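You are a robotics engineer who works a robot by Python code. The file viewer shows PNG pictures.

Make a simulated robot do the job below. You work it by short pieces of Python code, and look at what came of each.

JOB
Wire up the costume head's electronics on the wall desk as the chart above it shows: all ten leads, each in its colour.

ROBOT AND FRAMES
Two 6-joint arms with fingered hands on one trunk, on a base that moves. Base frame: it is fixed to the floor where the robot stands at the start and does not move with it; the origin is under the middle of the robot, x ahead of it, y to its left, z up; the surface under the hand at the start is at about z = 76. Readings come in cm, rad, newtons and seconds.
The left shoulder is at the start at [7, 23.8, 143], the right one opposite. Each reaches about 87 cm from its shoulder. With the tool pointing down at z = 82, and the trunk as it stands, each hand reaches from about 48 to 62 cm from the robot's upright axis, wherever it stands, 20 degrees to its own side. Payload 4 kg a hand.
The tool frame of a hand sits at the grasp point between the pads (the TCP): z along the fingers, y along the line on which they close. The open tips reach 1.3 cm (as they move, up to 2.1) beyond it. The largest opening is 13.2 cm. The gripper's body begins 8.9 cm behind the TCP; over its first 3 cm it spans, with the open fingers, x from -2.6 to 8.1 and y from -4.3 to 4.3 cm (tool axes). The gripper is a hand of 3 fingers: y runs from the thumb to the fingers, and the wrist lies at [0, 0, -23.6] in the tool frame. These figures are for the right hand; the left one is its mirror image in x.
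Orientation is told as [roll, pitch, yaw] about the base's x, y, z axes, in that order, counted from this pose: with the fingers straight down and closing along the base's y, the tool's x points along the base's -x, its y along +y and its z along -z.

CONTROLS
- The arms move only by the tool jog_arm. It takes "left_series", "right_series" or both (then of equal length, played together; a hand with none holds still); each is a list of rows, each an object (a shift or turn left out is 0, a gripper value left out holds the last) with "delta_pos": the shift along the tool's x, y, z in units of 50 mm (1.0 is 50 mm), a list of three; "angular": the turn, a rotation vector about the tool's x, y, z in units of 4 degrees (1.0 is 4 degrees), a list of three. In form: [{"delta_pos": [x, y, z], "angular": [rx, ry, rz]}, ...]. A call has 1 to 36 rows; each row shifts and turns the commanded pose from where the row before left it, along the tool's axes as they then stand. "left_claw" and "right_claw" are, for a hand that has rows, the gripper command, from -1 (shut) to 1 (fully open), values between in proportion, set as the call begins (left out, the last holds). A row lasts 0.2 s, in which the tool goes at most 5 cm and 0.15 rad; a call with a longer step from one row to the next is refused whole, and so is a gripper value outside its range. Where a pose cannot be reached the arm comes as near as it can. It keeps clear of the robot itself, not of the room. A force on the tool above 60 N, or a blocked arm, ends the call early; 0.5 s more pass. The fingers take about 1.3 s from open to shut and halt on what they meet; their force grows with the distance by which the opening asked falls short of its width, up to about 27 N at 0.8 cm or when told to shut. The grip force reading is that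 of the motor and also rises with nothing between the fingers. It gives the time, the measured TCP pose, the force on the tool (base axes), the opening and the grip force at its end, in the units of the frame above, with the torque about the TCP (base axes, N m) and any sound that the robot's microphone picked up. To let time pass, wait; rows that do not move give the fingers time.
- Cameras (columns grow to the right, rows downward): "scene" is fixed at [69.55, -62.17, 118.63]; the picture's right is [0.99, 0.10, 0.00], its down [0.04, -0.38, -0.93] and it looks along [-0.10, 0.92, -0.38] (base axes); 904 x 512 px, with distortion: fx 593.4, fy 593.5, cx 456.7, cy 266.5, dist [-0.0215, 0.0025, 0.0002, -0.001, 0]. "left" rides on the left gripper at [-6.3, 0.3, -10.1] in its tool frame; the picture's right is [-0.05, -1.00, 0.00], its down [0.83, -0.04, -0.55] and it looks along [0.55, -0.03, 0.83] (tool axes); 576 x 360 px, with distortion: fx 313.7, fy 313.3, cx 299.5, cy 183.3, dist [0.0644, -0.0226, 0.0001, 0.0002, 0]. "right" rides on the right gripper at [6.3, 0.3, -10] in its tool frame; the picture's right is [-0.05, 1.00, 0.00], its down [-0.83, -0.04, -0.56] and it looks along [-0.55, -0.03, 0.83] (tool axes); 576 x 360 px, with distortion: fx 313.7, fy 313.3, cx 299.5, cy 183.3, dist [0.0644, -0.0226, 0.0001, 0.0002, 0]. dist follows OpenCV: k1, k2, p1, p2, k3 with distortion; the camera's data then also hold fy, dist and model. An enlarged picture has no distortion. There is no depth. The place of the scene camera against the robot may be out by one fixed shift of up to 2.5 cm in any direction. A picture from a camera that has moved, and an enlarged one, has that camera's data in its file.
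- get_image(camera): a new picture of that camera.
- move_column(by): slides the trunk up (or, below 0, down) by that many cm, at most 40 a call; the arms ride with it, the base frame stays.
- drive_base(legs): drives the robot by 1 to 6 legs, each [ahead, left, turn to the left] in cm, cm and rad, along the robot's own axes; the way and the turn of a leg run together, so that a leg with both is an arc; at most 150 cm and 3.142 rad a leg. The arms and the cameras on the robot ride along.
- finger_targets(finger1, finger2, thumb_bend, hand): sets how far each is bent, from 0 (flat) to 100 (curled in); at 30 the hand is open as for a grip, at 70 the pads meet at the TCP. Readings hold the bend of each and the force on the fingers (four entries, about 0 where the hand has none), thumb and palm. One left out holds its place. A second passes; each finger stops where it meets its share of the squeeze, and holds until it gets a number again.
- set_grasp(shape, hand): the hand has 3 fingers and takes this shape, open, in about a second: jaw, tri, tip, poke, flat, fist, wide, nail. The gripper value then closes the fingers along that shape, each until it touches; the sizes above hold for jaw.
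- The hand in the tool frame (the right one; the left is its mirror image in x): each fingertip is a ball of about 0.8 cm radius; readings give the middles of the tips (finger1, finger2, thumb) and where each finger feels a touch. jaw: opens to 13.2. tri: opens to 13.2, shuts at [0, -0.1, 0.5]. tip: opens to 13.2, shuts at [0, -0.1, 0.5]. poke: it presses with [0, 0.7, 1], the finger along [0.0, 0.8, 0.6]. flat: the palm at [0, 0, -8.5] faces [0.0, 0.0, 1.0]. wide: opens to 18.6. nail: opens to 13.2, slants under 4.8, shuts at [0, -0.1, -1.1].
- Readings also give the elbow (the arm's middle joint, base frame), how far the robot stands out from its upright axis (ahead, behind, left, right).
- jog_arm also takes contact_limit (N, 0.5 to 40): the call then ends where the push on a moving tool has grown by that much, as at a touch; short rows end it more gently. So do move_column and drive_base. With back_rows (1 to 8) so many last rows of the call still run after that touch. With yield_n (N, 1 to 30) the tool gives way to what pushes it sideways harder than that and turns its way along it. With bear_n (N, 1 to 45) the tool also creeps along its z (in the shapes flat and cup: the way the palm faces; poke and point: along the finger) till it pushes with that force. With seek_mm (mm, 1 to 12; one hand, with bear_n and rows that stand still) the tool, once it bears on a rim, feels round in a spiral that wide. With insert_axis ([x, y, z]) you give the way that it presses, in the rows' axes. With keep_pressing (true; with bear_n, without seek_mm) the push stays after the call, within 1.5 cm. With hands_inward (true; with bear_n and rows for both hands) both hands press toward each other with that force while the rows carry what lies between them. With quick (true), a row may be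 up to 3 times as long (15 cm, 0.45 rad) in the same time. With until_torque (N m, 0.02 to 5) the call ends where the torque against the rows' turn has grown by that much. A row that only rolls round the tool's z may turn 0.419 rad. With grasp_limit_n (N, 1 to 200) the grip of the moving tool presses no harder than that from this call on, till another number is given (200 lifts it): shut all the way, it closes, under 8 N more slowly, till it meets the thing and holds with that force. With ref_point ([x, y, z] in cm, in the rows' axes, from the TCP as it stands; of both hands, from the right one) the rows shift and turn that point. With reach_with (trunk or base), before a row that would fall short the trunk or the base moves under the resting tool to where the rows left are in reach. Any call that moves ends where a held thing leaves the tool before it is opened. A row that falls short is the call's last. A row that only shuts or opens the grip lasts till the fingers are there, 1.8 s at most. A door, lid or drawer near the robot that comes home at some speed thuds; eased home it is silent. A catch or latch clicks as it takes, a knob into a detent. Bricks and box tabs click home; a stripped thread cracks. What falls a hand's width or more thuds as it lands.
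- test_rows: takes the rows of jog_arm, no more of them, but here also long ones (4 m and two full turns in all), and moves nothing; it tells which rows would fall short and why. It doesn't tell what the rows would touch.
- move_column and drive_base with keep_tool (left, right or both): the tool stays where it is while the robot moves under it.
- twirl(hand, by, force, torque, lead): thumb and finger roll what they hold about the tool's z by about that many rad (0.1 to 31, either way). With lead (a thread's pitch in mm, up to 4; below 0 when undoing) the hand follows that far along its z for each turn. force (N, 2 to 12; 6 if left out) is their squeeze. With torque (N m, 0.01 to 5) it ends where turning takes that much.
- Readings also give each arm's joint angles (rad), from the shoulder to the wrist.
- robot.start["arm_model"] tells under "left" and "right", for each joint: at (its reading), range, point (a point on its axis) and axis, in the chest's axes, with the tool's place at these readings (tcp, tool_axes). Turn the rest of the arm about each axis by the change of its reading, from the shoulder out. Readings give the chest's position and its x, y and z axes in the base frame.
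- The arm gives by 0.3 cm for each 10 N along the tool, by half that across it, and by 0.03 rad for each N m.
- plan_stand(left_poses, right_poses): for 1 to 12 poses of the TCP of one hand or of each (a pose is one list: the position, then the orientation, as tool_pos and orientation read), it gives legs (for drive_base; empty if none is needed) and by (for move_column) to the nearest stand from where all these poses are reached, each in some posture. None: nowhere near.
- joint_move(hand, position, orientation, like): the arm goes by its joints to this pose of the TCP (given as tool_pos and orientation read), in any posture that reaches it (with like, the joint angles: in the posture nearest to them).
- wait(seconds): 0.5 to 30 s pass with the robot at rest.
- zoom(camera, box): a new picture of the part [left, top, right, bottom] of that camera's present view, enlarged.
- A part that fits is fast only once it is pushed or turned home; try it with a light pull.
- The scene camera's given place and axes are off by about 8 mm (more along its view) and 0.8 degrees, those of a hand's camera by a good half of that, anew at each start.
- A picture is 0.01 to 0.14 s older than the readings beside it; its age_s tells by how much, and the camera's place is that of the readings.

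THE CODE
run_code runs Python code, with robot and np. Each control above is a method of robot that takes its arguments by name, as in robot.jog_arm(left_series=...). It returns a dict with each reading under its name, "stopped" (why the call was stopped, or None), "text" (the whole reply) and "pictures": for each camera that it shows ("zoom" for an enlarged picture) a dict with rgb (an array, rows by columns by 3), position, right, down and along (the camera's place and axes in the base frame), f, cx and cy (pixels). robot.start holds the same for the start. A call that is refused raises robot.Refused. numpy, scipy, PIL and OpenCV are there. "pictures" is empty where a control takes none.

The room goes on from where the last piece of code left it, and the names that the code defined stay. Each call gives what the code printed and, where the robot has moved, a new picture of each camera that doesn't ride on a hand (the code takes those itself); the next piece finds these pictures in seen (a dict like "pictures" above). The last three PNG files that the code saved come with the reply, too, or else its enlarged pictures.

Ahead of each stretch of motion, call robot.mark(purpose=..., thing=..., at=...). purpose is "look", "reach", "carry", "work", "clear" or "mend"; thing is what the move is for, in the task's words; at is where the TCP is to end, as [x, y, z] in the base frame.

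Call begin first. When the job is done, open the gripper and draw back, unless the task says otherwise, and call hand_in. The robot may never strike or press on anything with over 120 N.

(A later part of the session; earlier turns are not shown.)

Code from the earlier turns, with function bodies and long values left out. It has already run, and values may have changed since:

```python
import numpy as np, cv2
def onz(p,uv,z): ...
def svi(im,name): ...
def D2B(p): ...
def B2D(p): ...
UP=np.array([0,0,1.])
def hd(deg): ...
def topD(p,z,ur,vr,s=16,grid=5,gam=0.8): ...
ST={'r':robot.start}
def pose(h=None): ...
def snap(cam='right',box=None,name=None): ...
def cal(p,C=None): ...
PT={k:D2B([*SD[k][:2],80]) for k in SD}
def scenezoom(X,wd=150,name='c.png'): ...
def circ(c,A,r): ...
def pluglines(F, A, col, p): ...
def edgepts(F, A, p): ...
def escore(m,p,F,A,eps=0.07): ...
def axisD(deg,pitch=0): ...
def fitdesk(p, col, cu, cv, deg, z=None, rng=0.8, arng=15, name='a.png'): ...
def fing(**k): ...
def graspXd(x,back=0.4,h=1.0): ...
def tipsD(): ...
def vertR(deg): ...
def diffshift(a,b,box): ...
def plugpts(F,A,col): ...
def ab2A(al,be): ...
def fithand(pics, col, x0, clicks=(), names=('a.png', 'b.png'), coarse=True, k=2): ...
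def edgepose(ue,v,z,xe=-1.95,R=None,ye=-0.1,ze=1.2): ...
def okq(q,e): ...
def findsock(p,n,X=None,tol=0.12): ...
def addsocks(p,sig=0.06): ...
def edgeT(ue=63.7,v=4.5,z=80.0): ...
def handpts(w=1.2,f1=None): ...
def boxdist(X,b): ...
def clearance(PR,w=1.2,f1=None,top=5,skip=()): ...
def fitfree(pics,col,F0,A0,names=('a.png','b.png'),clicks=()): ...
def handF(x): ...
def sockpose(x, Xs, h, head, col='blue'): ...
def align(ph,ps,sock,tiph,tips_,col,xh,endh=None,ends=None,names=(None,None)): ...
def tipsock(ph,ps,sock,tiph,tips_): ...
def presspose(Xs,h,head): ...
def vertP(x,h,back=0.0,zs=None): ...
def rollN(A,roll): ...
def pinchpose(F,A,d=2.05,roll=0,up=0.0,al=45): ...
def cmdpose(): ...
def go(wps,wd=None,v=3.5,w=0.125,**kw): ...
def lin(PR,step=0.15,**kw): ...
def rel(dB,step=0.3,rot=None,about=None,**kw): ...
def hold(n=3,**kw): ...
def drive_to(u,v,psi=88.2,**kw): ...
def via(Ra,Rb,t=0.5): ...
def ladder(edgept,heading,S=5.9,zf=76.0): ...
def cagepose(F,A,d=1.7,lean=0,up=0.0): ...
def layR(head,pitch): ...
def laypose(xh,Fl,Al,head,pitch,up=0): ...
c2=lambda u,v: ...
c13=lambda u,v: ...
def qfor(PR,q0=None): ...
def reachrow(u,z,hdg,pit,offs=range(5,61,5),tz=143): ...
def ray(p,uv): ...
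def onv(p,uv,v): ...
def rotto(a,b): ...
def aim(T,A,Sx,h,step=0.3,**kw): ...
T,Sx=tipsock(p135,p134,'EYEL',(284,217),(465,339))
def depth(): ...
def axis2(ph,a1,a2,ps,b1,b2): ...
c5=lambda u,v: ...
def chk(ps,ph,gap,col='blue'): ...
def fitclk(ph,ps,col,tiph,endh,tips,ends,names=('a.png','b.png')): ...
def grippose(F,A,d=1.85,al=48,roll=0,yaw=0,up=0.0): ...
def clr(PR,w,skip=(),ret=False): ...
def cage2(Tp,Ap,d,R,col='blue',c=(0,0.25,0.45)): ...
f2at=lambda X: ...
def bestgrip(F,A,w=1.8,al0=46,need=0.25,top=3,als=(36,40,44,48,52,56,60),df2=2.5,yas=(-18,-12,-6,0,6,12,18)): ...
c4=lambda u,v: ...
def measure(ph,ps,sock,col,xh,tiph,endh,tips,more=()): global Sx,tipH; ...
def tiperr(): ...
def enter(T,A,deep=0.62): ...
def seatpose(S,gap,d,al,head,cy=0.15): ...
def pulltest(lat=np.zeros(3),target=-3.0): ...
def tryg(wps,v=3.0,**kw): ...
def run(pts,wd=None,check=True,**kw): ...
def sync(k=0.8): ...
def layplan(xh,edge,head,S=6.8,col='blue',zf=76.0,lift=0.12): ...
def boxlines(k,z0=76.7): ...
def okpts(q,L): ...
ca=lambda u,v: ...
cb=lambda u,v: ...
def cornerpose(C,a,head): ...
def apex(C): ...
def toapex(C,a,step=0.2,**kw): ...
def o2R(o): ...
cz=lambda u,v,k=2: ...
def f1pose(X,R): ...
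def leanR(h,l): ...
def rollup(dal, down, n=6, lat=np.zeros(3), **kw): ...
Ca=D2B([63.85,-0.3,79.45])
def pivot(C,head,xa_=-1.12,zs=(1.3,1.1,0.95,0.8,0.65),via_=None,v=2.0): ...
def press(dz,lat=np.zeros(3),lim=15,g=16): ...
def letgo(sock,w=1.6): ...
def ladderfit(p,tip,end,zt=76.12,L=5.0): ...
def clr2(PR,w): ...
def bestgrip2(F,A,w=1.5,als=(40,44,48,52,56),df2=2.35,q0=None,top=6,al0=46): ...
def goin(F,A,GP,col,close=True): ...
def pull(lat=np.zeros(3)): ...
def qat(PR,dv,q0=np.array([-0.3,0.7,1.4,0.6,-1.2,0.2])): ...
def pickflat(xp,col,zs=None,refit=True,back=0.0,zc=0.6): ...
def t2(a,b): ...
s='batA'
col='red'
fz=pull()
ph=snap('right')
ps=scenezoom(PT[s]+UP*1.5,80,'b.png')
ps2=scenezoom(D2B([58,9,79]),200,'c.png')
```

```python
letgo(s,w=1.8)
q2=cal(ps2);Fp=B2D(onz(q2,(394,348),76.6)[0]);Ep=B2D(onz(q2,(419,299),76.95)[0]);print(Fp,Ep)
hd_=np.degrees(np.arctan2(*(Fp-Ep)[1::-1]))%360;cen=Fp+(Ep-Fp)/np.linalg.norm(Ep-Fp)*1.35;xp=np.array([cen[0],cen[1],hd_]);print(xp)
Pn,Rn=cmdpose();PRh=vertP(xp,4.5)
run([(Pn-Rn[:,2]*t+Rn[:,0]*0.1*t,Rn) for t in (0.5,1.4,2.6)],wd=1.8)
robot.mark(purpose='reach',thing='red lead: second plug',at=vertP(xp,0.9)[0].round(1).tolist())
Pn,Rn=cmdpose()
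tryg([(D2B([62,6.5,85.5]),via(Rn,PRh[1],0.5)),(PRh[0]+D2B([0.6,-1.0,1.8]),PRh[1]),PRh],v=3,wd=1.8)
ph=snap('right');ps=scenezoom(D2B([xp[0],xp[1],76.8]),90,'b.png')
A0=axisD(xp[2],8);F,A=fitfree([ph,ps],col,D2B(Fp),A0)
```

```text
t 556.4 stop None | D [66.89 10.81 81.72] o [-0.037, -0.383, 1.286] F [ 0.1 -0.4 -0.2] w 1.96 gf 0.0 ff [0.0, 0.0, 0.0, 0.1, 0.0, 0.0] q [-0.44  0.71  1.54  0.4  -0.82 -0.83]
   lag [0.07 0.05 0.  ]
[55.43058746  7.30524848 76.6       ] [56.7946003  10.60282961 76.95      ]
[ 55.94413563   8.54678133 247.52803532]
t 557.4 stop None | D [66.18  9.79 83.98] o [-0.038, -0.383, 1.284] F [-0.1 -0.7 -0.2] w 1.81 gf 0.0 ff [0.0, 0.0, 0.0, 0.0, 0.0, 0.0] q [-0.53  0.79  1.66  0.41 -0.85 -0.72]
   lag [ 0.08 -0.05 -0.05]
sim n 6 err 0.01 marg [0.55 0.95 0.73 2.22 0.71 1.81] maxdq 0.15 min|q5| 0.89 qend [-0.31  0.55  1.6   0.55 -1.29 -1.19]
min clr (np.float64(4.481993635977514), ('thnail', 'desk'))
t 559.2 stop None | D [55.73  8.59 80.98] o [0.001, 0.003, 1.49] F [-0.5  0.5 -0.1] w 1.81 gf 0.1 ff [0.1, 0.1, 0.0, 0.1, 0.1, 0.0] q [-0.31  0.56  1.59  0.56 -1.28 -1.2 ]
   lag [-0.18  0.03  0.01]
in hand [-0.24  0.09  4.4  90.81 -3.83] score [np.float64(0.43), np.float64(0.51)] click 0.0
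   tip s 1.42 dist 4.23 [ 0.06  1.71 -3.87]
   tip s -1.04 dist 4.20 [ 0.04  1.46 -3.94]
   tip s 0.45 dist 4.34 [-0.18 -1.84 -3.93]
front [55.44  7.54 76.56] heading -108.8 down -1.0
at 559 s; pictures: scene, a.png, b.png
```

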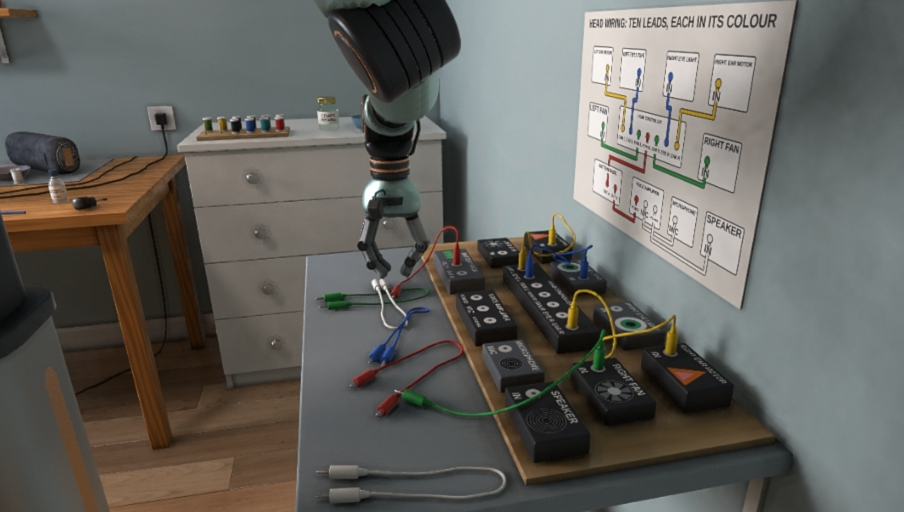

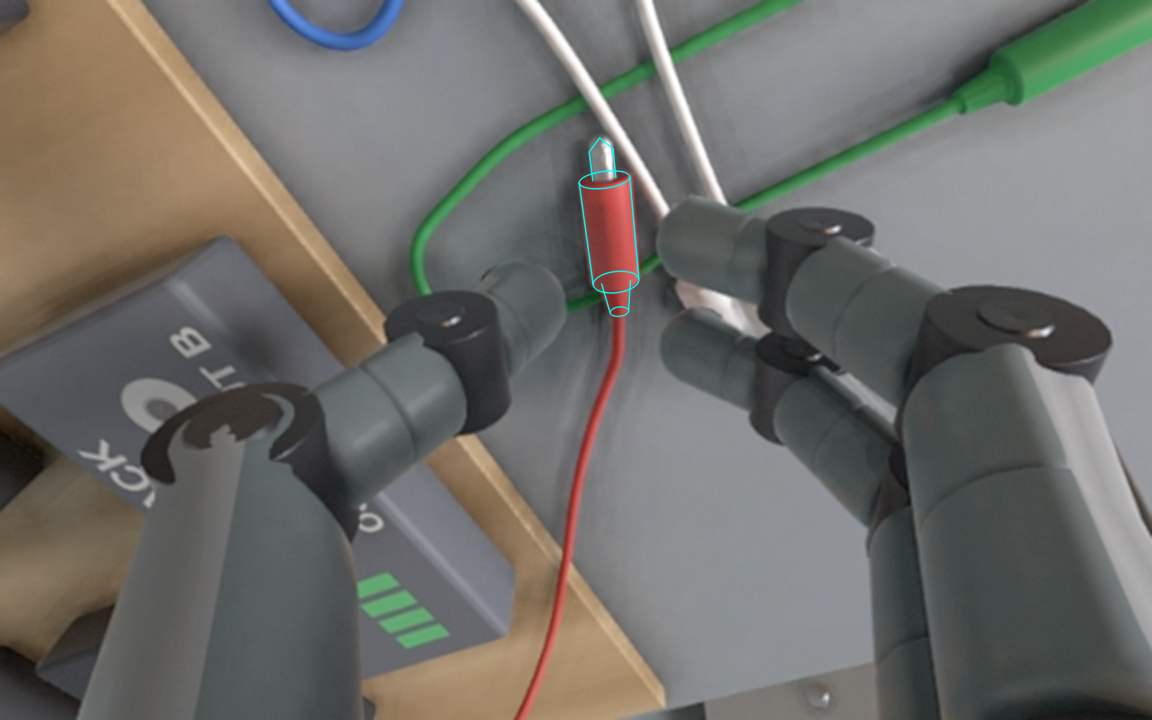

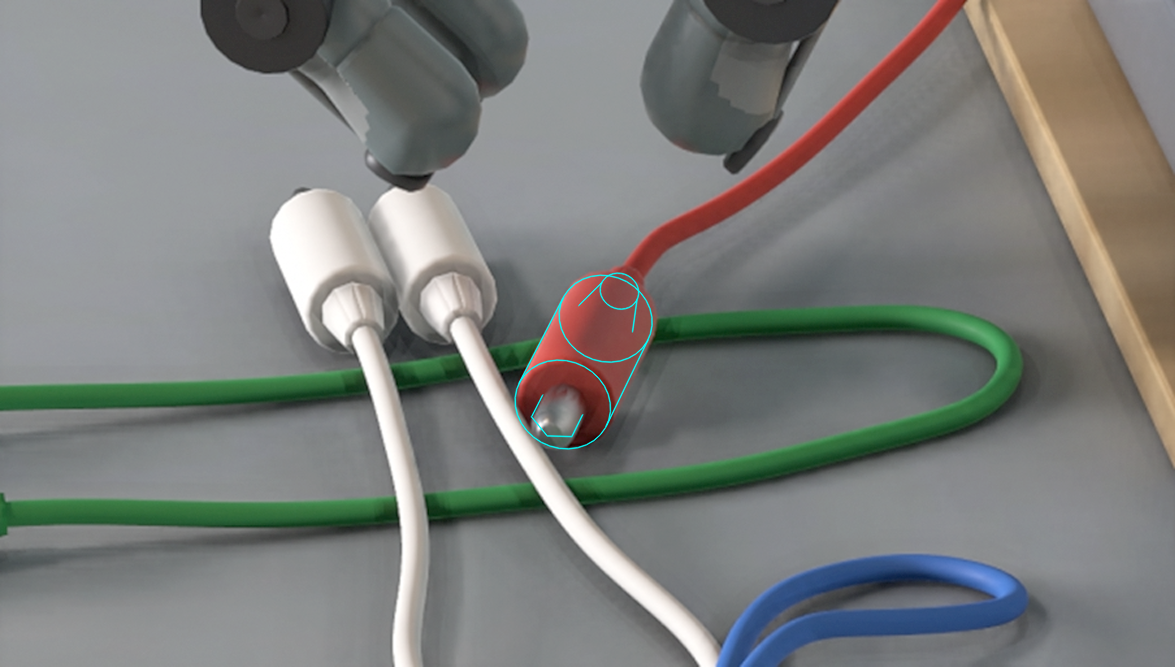

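```python
phz=snap('right',box=[180,20,400,190],name='b.png')
svi(topD(cal(phz),76.35,(51,63),(3,14),s=70,grid=1),'a.png')
xp=fitdesk(ph,col,55.87,8.8,250,name=None)
```

```text
plug centre [ 55.83   8.79 250.44] score 0.50
at 559 s; pictures: b.png, a.png
```

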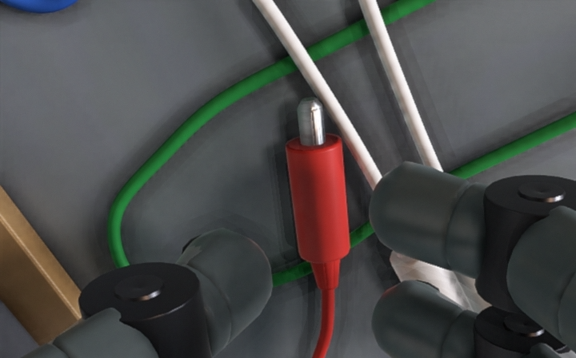

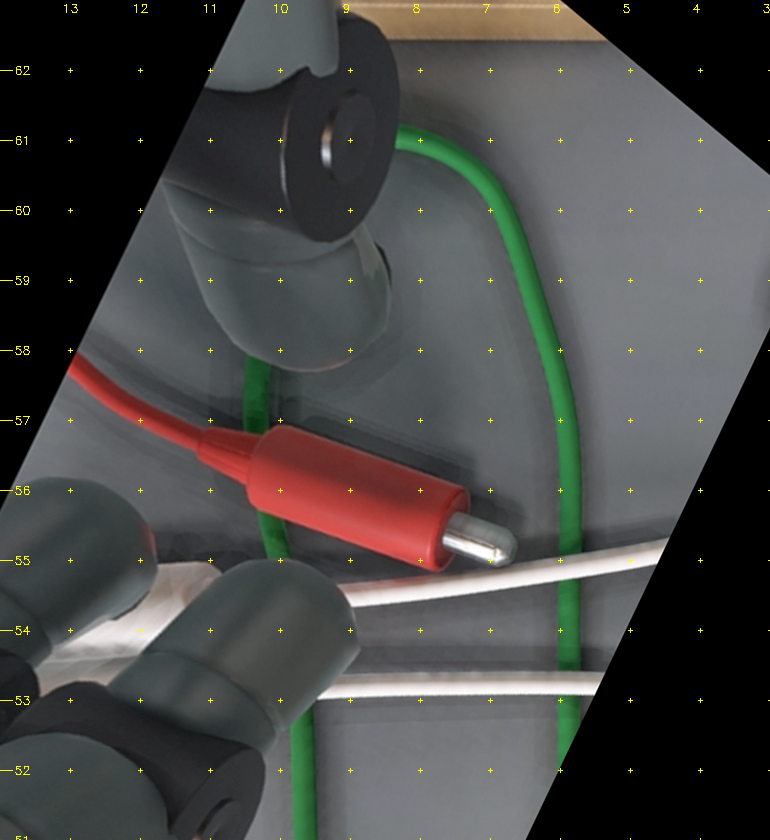

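```python
robot.mark(purpose='work',thing='red plug: slide it clear of the white cord',at=vertP([57.3,8.0,257],1.6)[0].round(1).tolist())
P1,R1=vertP(xp,2.3)
go([(P1,R1)],wd=0.35,v=0.9);print(ST['r']['right_fingertips'],tipsD())
P1,R1=vertP(xp,1.45);Pa,_=cmdpose()
run([(P1+UP*h,R1) for h in (0.55,0.35,0.2,0.1,0)],contact_limit=1.8)
print(tipsD(),ST['r'].get('right_touch'))
ph=snap('right',box=[200,50,400,200],name='a.png');ps=scenezoom(D2B([xp[0],xp[1],76.8]),90,'b.png')
```

```text
t 560.4 stop None | D [55.67  8.72 78.86] o [0.004, 0.001, 1.54] F [ 0.3 -0.2 -0.5] w 0.5 gf 0.0 ff [0.0, 0.0, 0.1, 0.0, 0.1, 0.0] q [-0.28  0.51  1.51  0.53 -1.24 -1.29]
   lag [-0.13 -0.08  0.09]
[[1.13, 0.8, 0.4], [-1.22, 0.82, 0.42], [-0.03, -0.85, 0.26]] [[54.53  7.93 78.46]
 [55.31 10.15 78.44]
 [56.48  8.46 78.6 ]]
t 562.1 stop stopped in row 5 (right hand): the force on the tool changed by as much as was asked; the commanded pose now lies on the row's line, as far along as the tool got | D [55.89  8.69 78.06] o [0.004, 0.001, 1.54] F [-0.2 -0.4  1.6] w 0.36 gf 0.1 ff [0.3, 0.6, 0.0, 0.1, 0.7, 0.1] q [-0.26  0.5   1.47  0.52 -1.22 -1.31]
[[54.54  7.97 77.62]
 [55.32 10.21 77.54]
 [56.92  8.29 77.64]] [None, [-1.15, 0.37, 0.97], [-0.01, -0.55, 1.04]]
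at 562 s; pictures: scene, a.png, b.png
```

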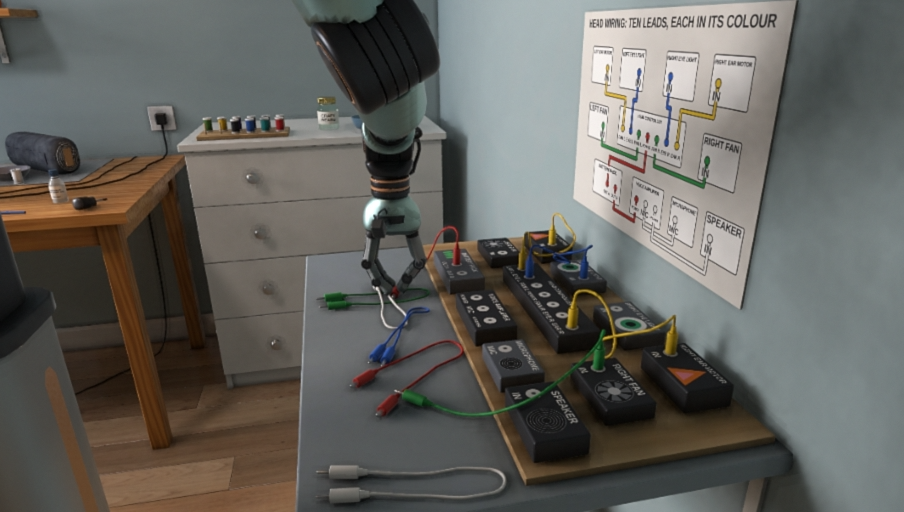

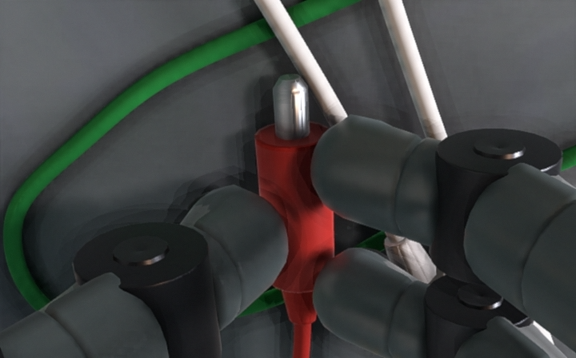

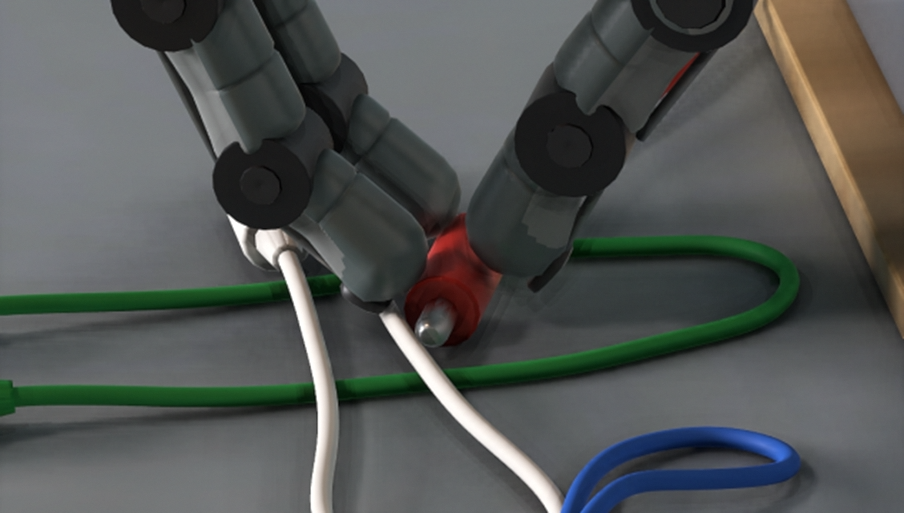

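```python
Pn,Rn=pose();R1=vertR(256)
run([(Pn+D2B([1.55*t,-0.85*t,-0.04]),via(Rn,R1,t)) for t in (0.12,0.32,0.55,0.78,0.93,1)])
print(tipsD())
ph=snap('right',box=[200,50,400,200],name='a.png');ps=scenezoom(D2B([57,8,76.8]),90,'b.png')
x2=fitdesk(ph,col,57.3,8.0,255,name='c.png')
```

```text
t 563.6 stop None | D [57.37  7.97 78.13] o [-0.002, 0.001, 1.641] F [-0.8  0.4  1.7] w 0.36 gf 0.1 ff [0.9, 1.1, 0.0, 0.0, 0.2, 0.0] q [-0.28  0.54  1.46  0.55 -1.2  -1.42]
   lag [-0.07  0.13  0.11]
[[56.1   7.11 77.68]
 [56.65  9.42 77.61]
 [58.44  7.67 77.71]]
plug centre [ 57.3    7.98 259.92] score 0.34
at 564 s; pictures: scene, a.png, b.png, c.png
```

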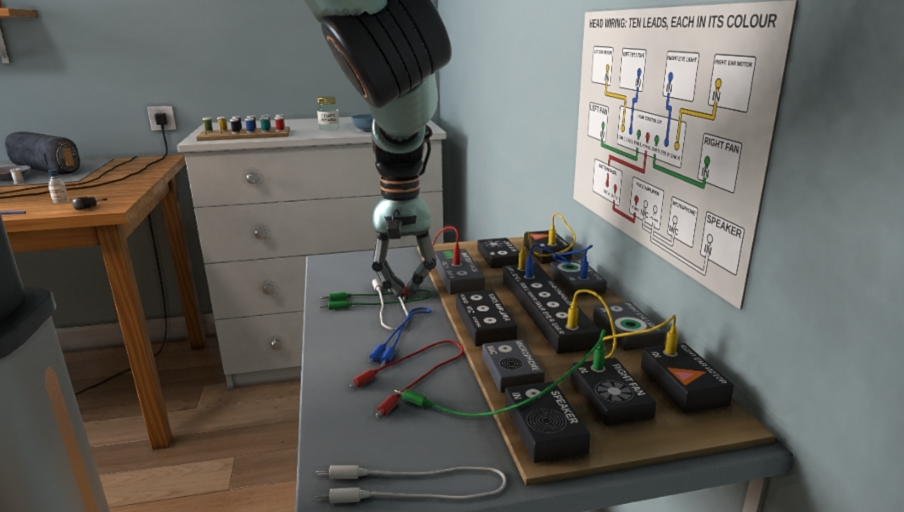

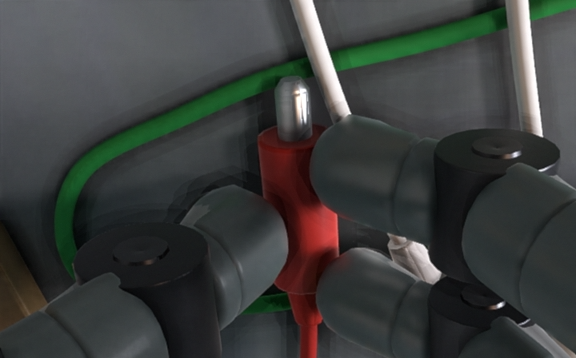

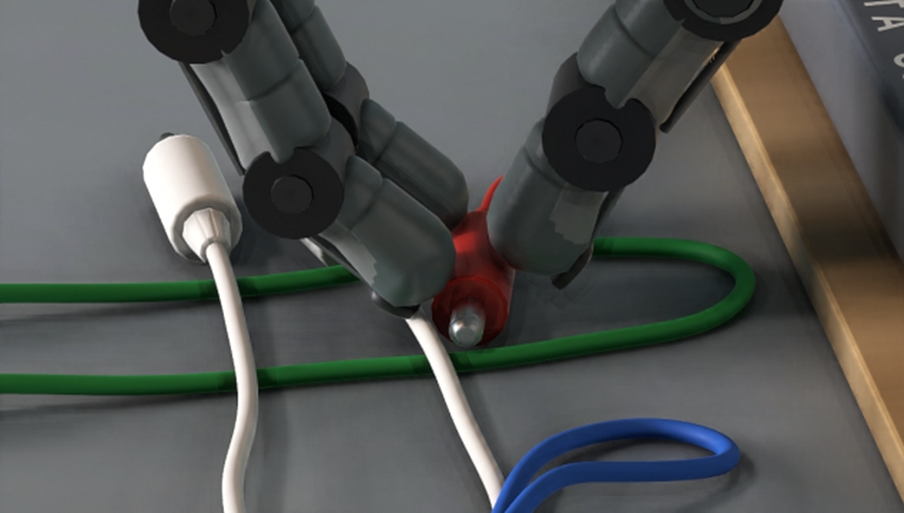

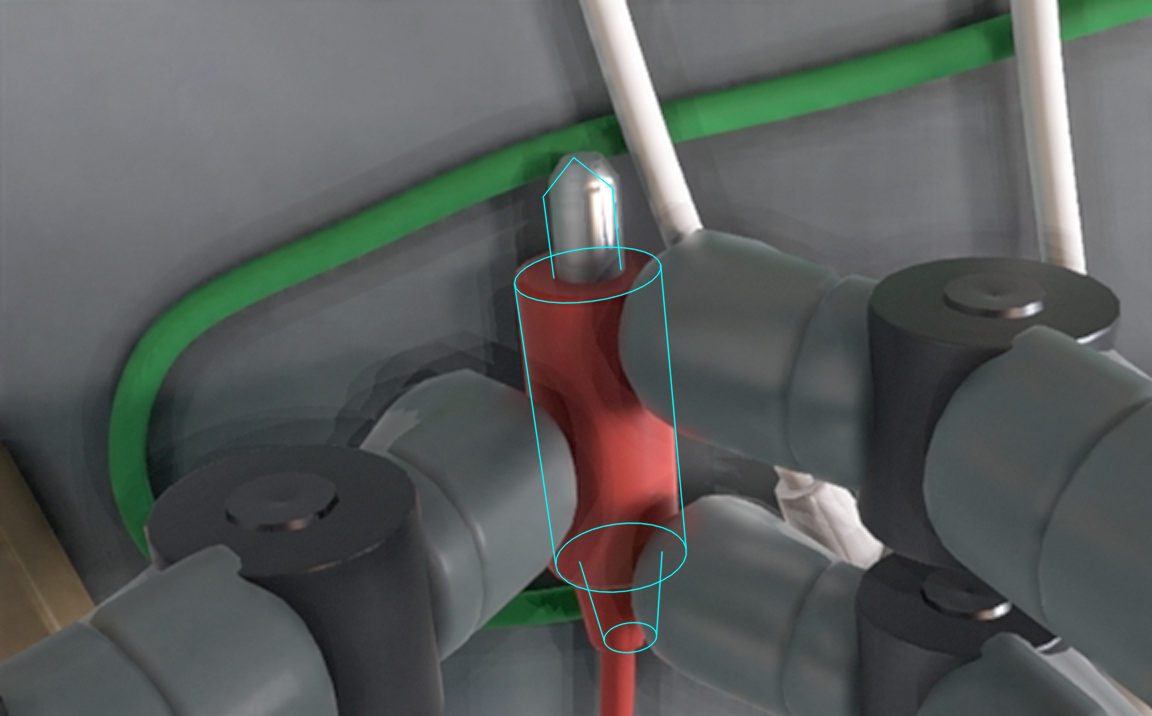

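```python
Pn,Rn=cmdpose()
run([(Pn-UP*h,Rn) for h in (0.1,0.2,0.28,0.3)],wd=2.9)
print(tipsD(),ST['r']['right_fingertips'])
ph=snap('right',box=[200,50,400,200],name='a.png');ps=scenezoom(D2B([57,8,76.8]),90,'b.png')
x2=fitdesk(ph,col,57.3,8.0,258,name=None)
```

```text
t 564.8 stop None | D [57.5   7.85 77.66] o [-0.004, 0.001, 1.641] F [ 1.2  0.1 -0.2] w 2.96 gf 0.1 ff [0.0, 0.0, 0.1, 0.0, 0.1, 0.1] q [-0.28  0.53  1.45  0.55 -1.19 -1.42]
   lag [ 0.1  -0.07 -0.12]
[[54.78  7.21 77.11]
 [55.6   9.57 77.17]
 [59.79  7.34 77.29]] [[1.27, 2.49, 0.54], [-1.22, 2.26, 0.48], [-0.06, -2.34, 0.38]]
plug centre [ 57.29   7.89 257.42] score 0.67
at 565 s; pictures: scene, a.png, b.png
```

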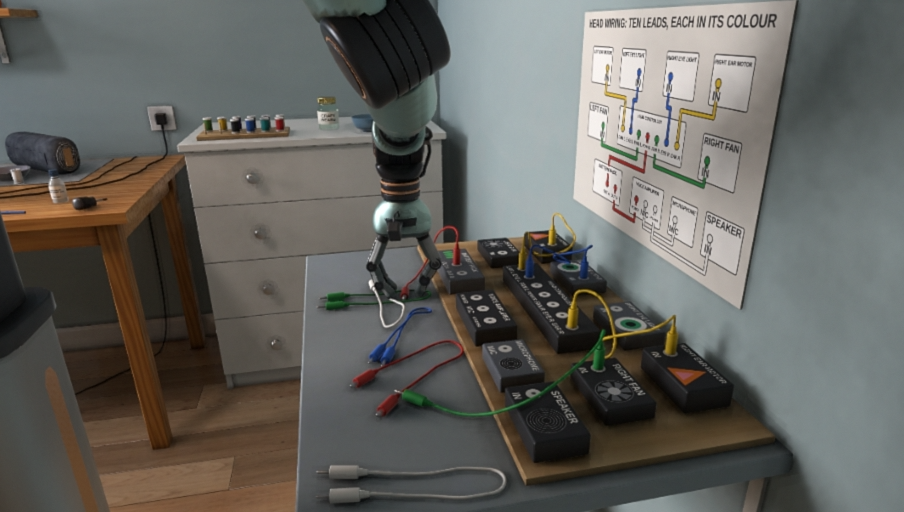

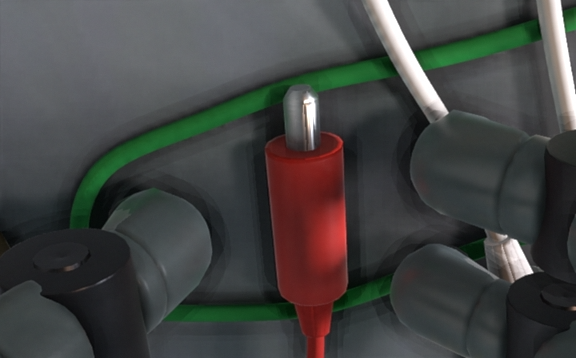

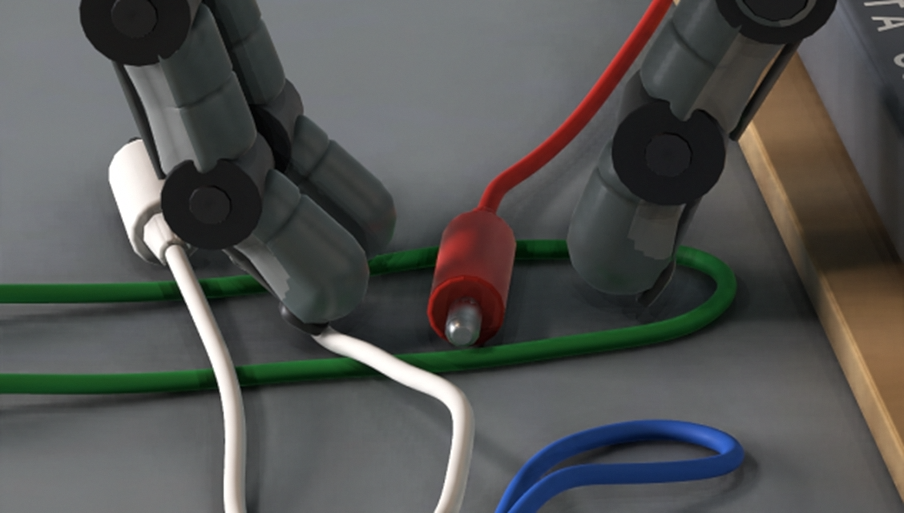

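```python
xp=x2
robot.mark(purpose='reach',thing='red lead: second plug',at=vertP(xp,0.9)[0].round(1).tolist())
Pn,Rn=cmdpose()
run([(Pn+UP*0.4,Rn),(Pn+UP*0.8,Rn)])
P1,R1=vertP(xp,2.0,back=-0.35)
run([(P1,R1)]*2,wd=1.7)
ph=snap('right',box=[200,50,400,200],name='a.png');ps=scenezoom(D2B([57,8,76.8]),90,'b.png')
x2=fitdesk(ph,col,xp[0],xp[1],xp[2],name=None);print(tipsD())
svi(topD(cal(ph),76.15,(52,62),(3,13),s=70,grid=1),'c.png')
```

```text
t 566.0 stop None | D [57.41  7.9  78.44] o [-0.004, 0.001, 1.641] F [ 0.   0.1 -1.1] w 2.76 gf 0.0 ff [0.0, 0.1, 0.1, 0.0, 0.0, 0.1] q [-0.29  0.55  1.48  0.56 -1.2  -1.4 ]
   lag [-0.05  0.02 -0.07]
t 566.9 stop None | D [57.15  7.65 78.44] o [-0.005, 0.0, 1.672] F [0.3 0.1 0.2] w 1.65 gf 0.0 ff [0.0, 0.0, 0.0, 0.0, 0.0, 0.0] q [-0.3   0.55  1.49  0.56 -1.2  -1.43]
   lag [-0.03  0.1  -0.03]
plug centre [ 57.22   7.97 257.13] score 0.65
[[55.35  6.86 77.95]
 [55.85  9.19 77.99]
 [58.76  7.26 78.1 ]]
at 567 s; pictures: scene, a.png, b.png, c.png
```

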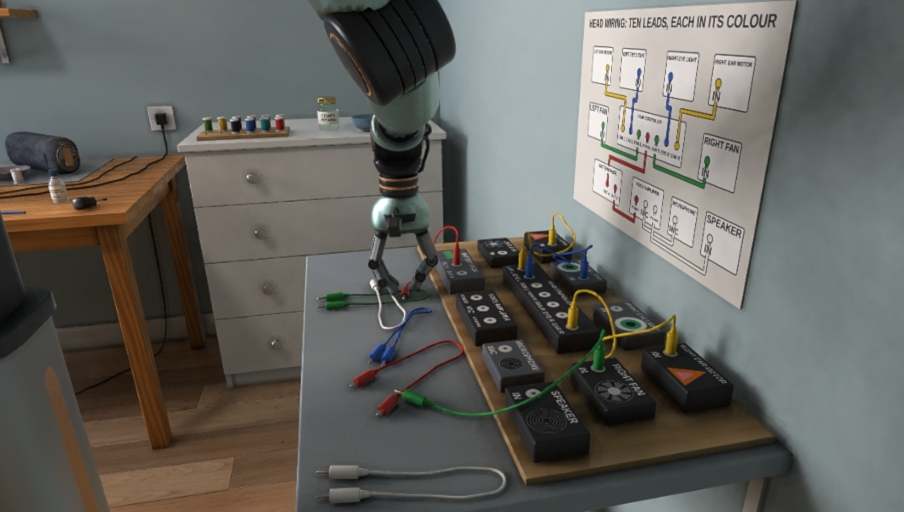

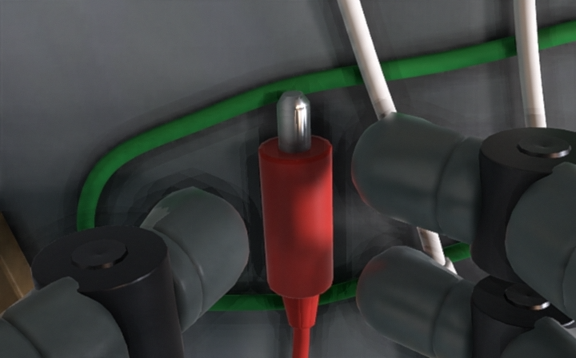

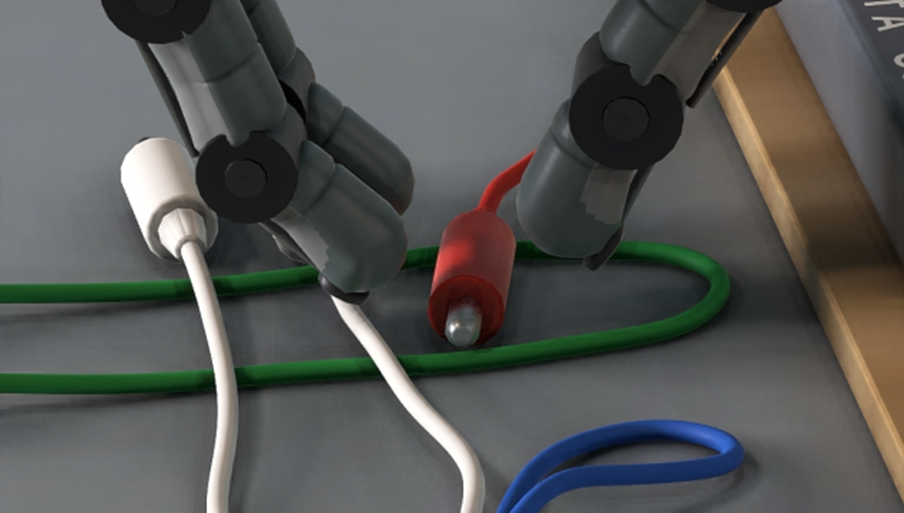

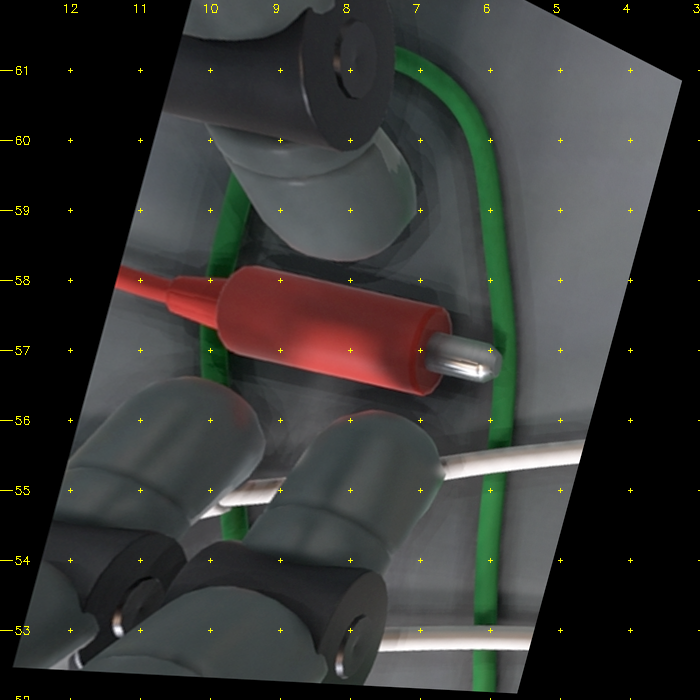

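```python
xp=x2;a=np.radians(xp[2]);yv=np.array([np.sin(a),-np.cos(a)])  # finger side
print(yv)
xs=np.r_[xp[:2]-yv*0.5,xp[2]]
pts=[vertP(xs,h,back=b) for h,b in ((1.8,-0.3),(1.45,-0.3),(1.15,-0.28),(0.95,-0.15),(0.8,0.0),(0.72,0.0))]
run(pts,contact_limit=4)
print(tipsD(),ST['r'].get('right_touch'))
ph=snap('right',box=[200,50,400,200],name='a.png');ps=scenezoom(D2B([57,8,76.8]),90,'b.png')
x2=fitdesk(ph,col,xp[0]+0.2,xp[1],xp[2],name=None);P,R=pose();print((R.T@(D2B([x2[0],x2[1],76.6])-P)).round(2))
```

```text
[-0.97486694  0.22278791]
t 568.5 stop stopped in row 6 (right hand): the force on the tool changed by as much as was asked; the commanded pose now lies on the row's line, as far along as the tool got | D [57.79  7.91 77.51] o [-0.004, 0.001, 1.661] F [0.2 0.2 0.6] w 1.65 gf 0.0 ff [0.0, 0.0, 0.0, 0.0, 0.7, 0.0] q [-0.27  0.53  1.43  0.55 -1.18 -1.45]
[[55.88  7.08 76.98]
 [56.51  9.46 77.06]
 [59.39  7.49 77.17]] [None, None, [-0.03, -2.05, 1.47]]
plug centre [ 57.57   8.01 256.67] score 0.67
[-0.05  0.24  0.91]
at 569 s; pictures: scene, a.png, b.png
```

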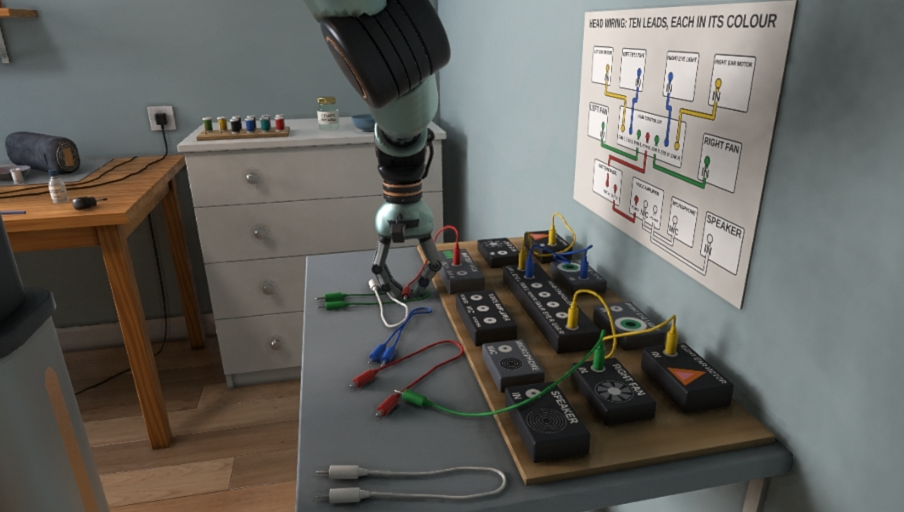

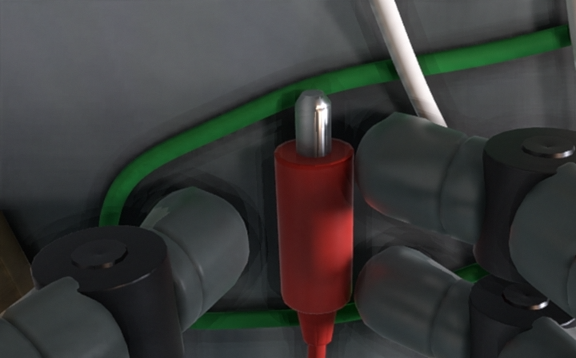

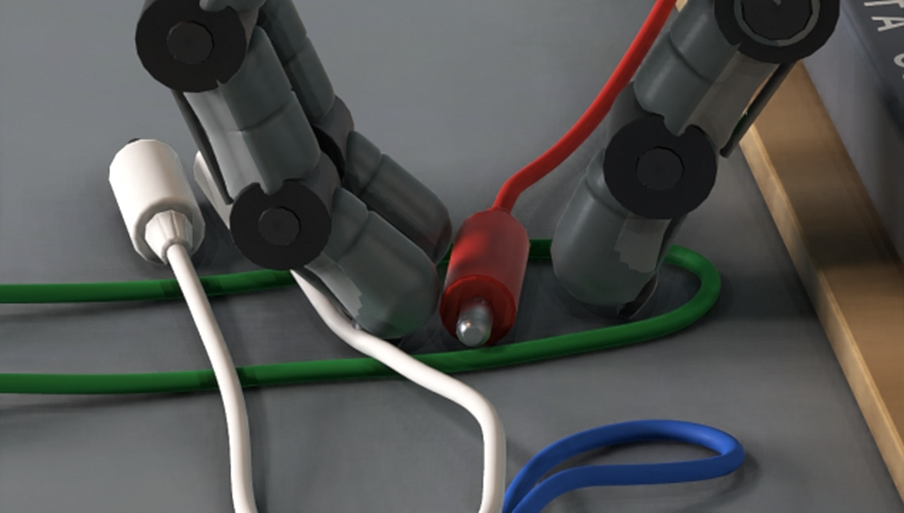

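```python
hold(1,right_claw=-1,grasp_limit_n=5,bear_n=3)
print(ST['r']['right_fingertips'],ST['r'].get('right_touch'),tipsD())
if min(ST['r']['right_finger forces'][:2])<0.5: raise RuntimeError('no grip')
Pn,Rn=pose()
robot.mark(purpose='carry',thing='red lead: second plug, to the amplifier corner',at=cornerpose(Ca,(-1.05,-0.2,1.7),180)[0].round(1).tolist())
run([(Pn+UP*h+hd(-60)*b,Rn) for h,b in ((0.2,0.0),(0.6,0.05),(1.2,0.15),(2.0,0.4),(2.9,0.8),(3.6,1.3),(4.0,1.7))],wd=0,grasp_limit_n=5)
ph=snap('right',box=[200,50,400,200]);ps=scenezoom(D2B([59,7,79]),160,'b.png');print(ST['r']['right_fingertips'])
xh=fithand([ph,ps],'red',np.array([0,0,0.85,90,0.]))
```

```text
t 569.7 stop None | D [57.76  8.06 77.42] o [-0.005, 0.001, 1.661] F [ 0.3 -0.2  1.6] w 0.78 gf 5.3 ff [3.3, 1.7, 0.0, 0.1, 4.8, 0.0] q [-0.27  0.53  1.43  0.55 -1.18 -1.45]
[[1.14, 1.27, 0.54], [-1.17, 1.25, 0.56], [-0.02, -1.31, 0.35]] [[1.05, 0.7, 0.98], [-1.17, 0.52, 0.72], [0.02, -0.74, 0.81]] [[56.27  7.23 76.87]
 [56.8   9.47 76.85]
 [59.04  7.78 77.08]]
t 571.5 stop None | D [58.56  6.52 81.44] o [-0.004, 0.001, 1.661] F [-0.2  0.9  0. ] w 0.8 gf 5.2 ff [2.1, 2.1, 0.0, 0.1, 4.3, 0.0] q [-0.38  0.66  1.6   0.65 -1.21 -1.35]
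   lag [-0.04 -0.06  0.02]
[[1.14, 1.27, 0.54], [-1.17, 1.25, 0.56], [-0.02, -1.31, 0.35]]
in hand [ -0.13   0.     1.44 111.33  -4.68] score [np.float64(0.38), np.float64(0.48)] click 0.0
   tip s 1.40 dist 1.44 [-0.03  1.38 -0.39]
   tip s -0.75 dist 1.69 [-0.34  1.19 -1.15]
   tip s 0.60 dist 1.60 [-0.45 -1.26 -0.87]
at 571 s; pictures: scene, z.png, a.png, b.png
```

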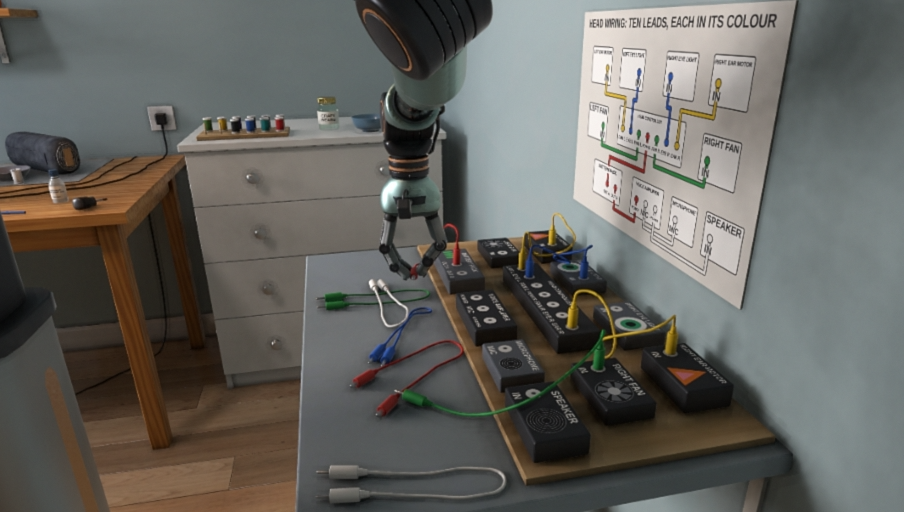

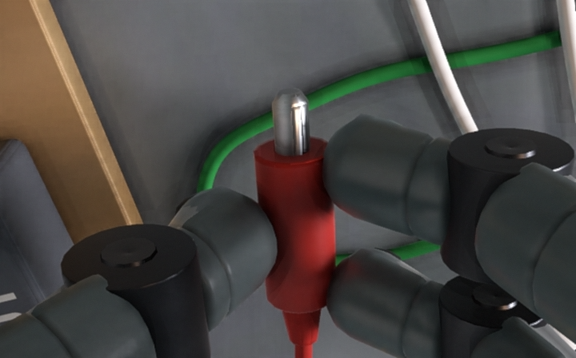

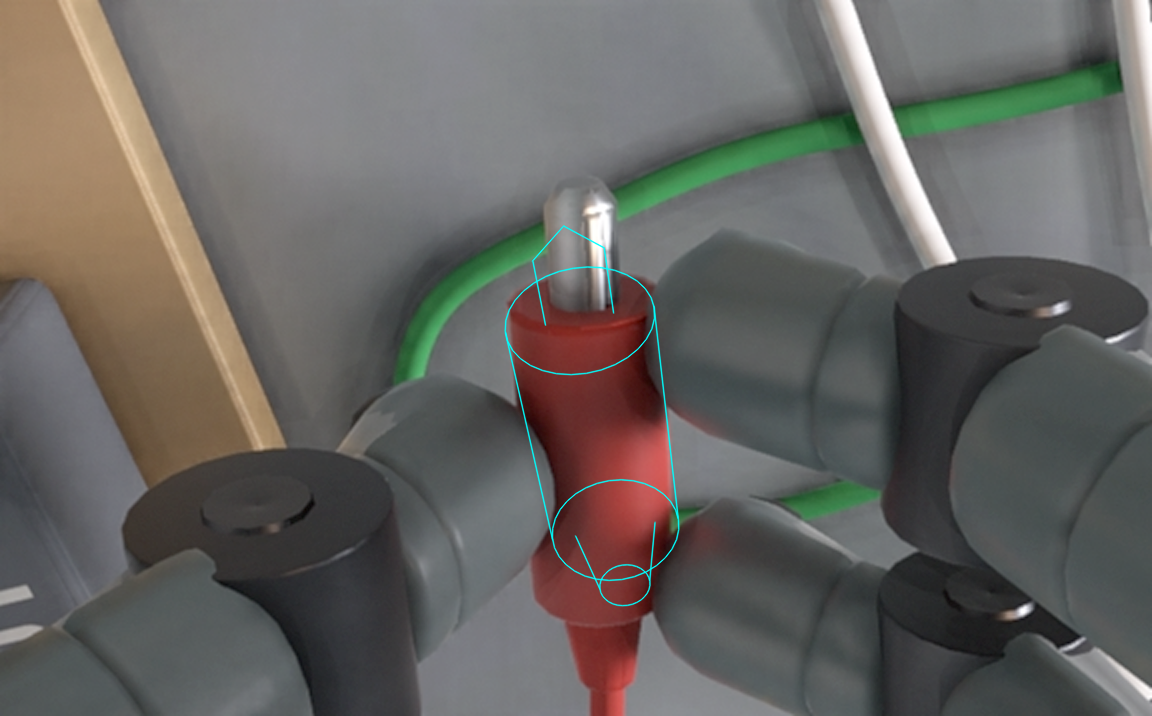

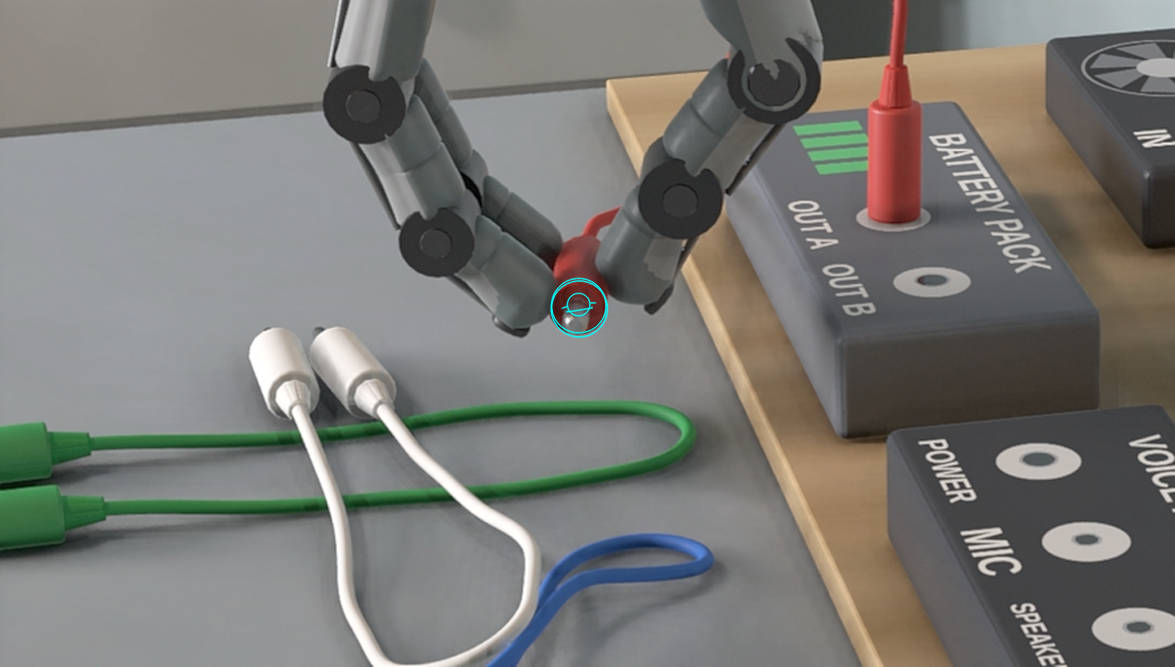

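```python
head=178
PRh=cornerpose(Ca,(-1.05,-0.2,1.7),head)
Pn,Rn=pose()
pivot(Ca,head,xa_=-1.05,zs=(1.3,1.1,0.9,0.7,0.55,0.42),via_=[(D2B([60.8,2.0,82.4]),via(Rn,PRh[1],0.7)),(PRh[0]+UP*0.7,PRh[1])])
ph=snap('right',box=[200,30,400,200],name='a.png');ps=scenezoom(pose()[0],110,'b.png');ps2=scenezoom(D2B([66,5,82]),260,'c.png')
```

```text
sim n 13 err 0.00 marg [0.52 1.07 0.83 2.03 0.78 1.73] maxdq 0.13 min|q5| 0.99 qend [-0.61  0.85  1.62  0.82 -1.    0.05]
min clr (np.float64(1.3032632399983155), ('thnail', 'amp'))
t 575.0 stop None | D [62.83 -0.04 81.21] o [0.003, 0.004, 0.284] F [-0.4 -0.8 -0.6] w 0.8 gf 5.0 ff [2.3, 2.0, 0.0, 0.0, 4.4, 0.1] q [-0.61  0.85  1.61  0.84 -0.98  0.03]
   lag [0.03 0.03 0.06]
apex [-1.03 -0.24  1.76] [[1.19, 1.04, 0.52], [-1.17, 1.25, 0.56], [-0.02, -1.31, 0.35]]
t 576.7 stop None | D [62.77 -0.16 79.82] o [0.002, 0.004, 0.275] F [-0.4 -0.4  1. ] w 0.52 gf 4.3 ff [0.0, 2.0, 0.0, 0.0, 2.7, 0.0] q [-0.57  0.8   1.56  0.81 -0.99 -0.  ]
   lag [-0.03 -0.09 -0.03]
apex [-1.08 -0.1   0.37] [[1.27, 0.68, 0.23], [-1.18, 1.01, 0.52], [0.01, -1.01, 0.42]] [None, [-0.82, 0.62, 0.41], [-0.26, -0.42, 0.32]]
at 577 s; pictures: scene, a.png, b.png, c.png
```

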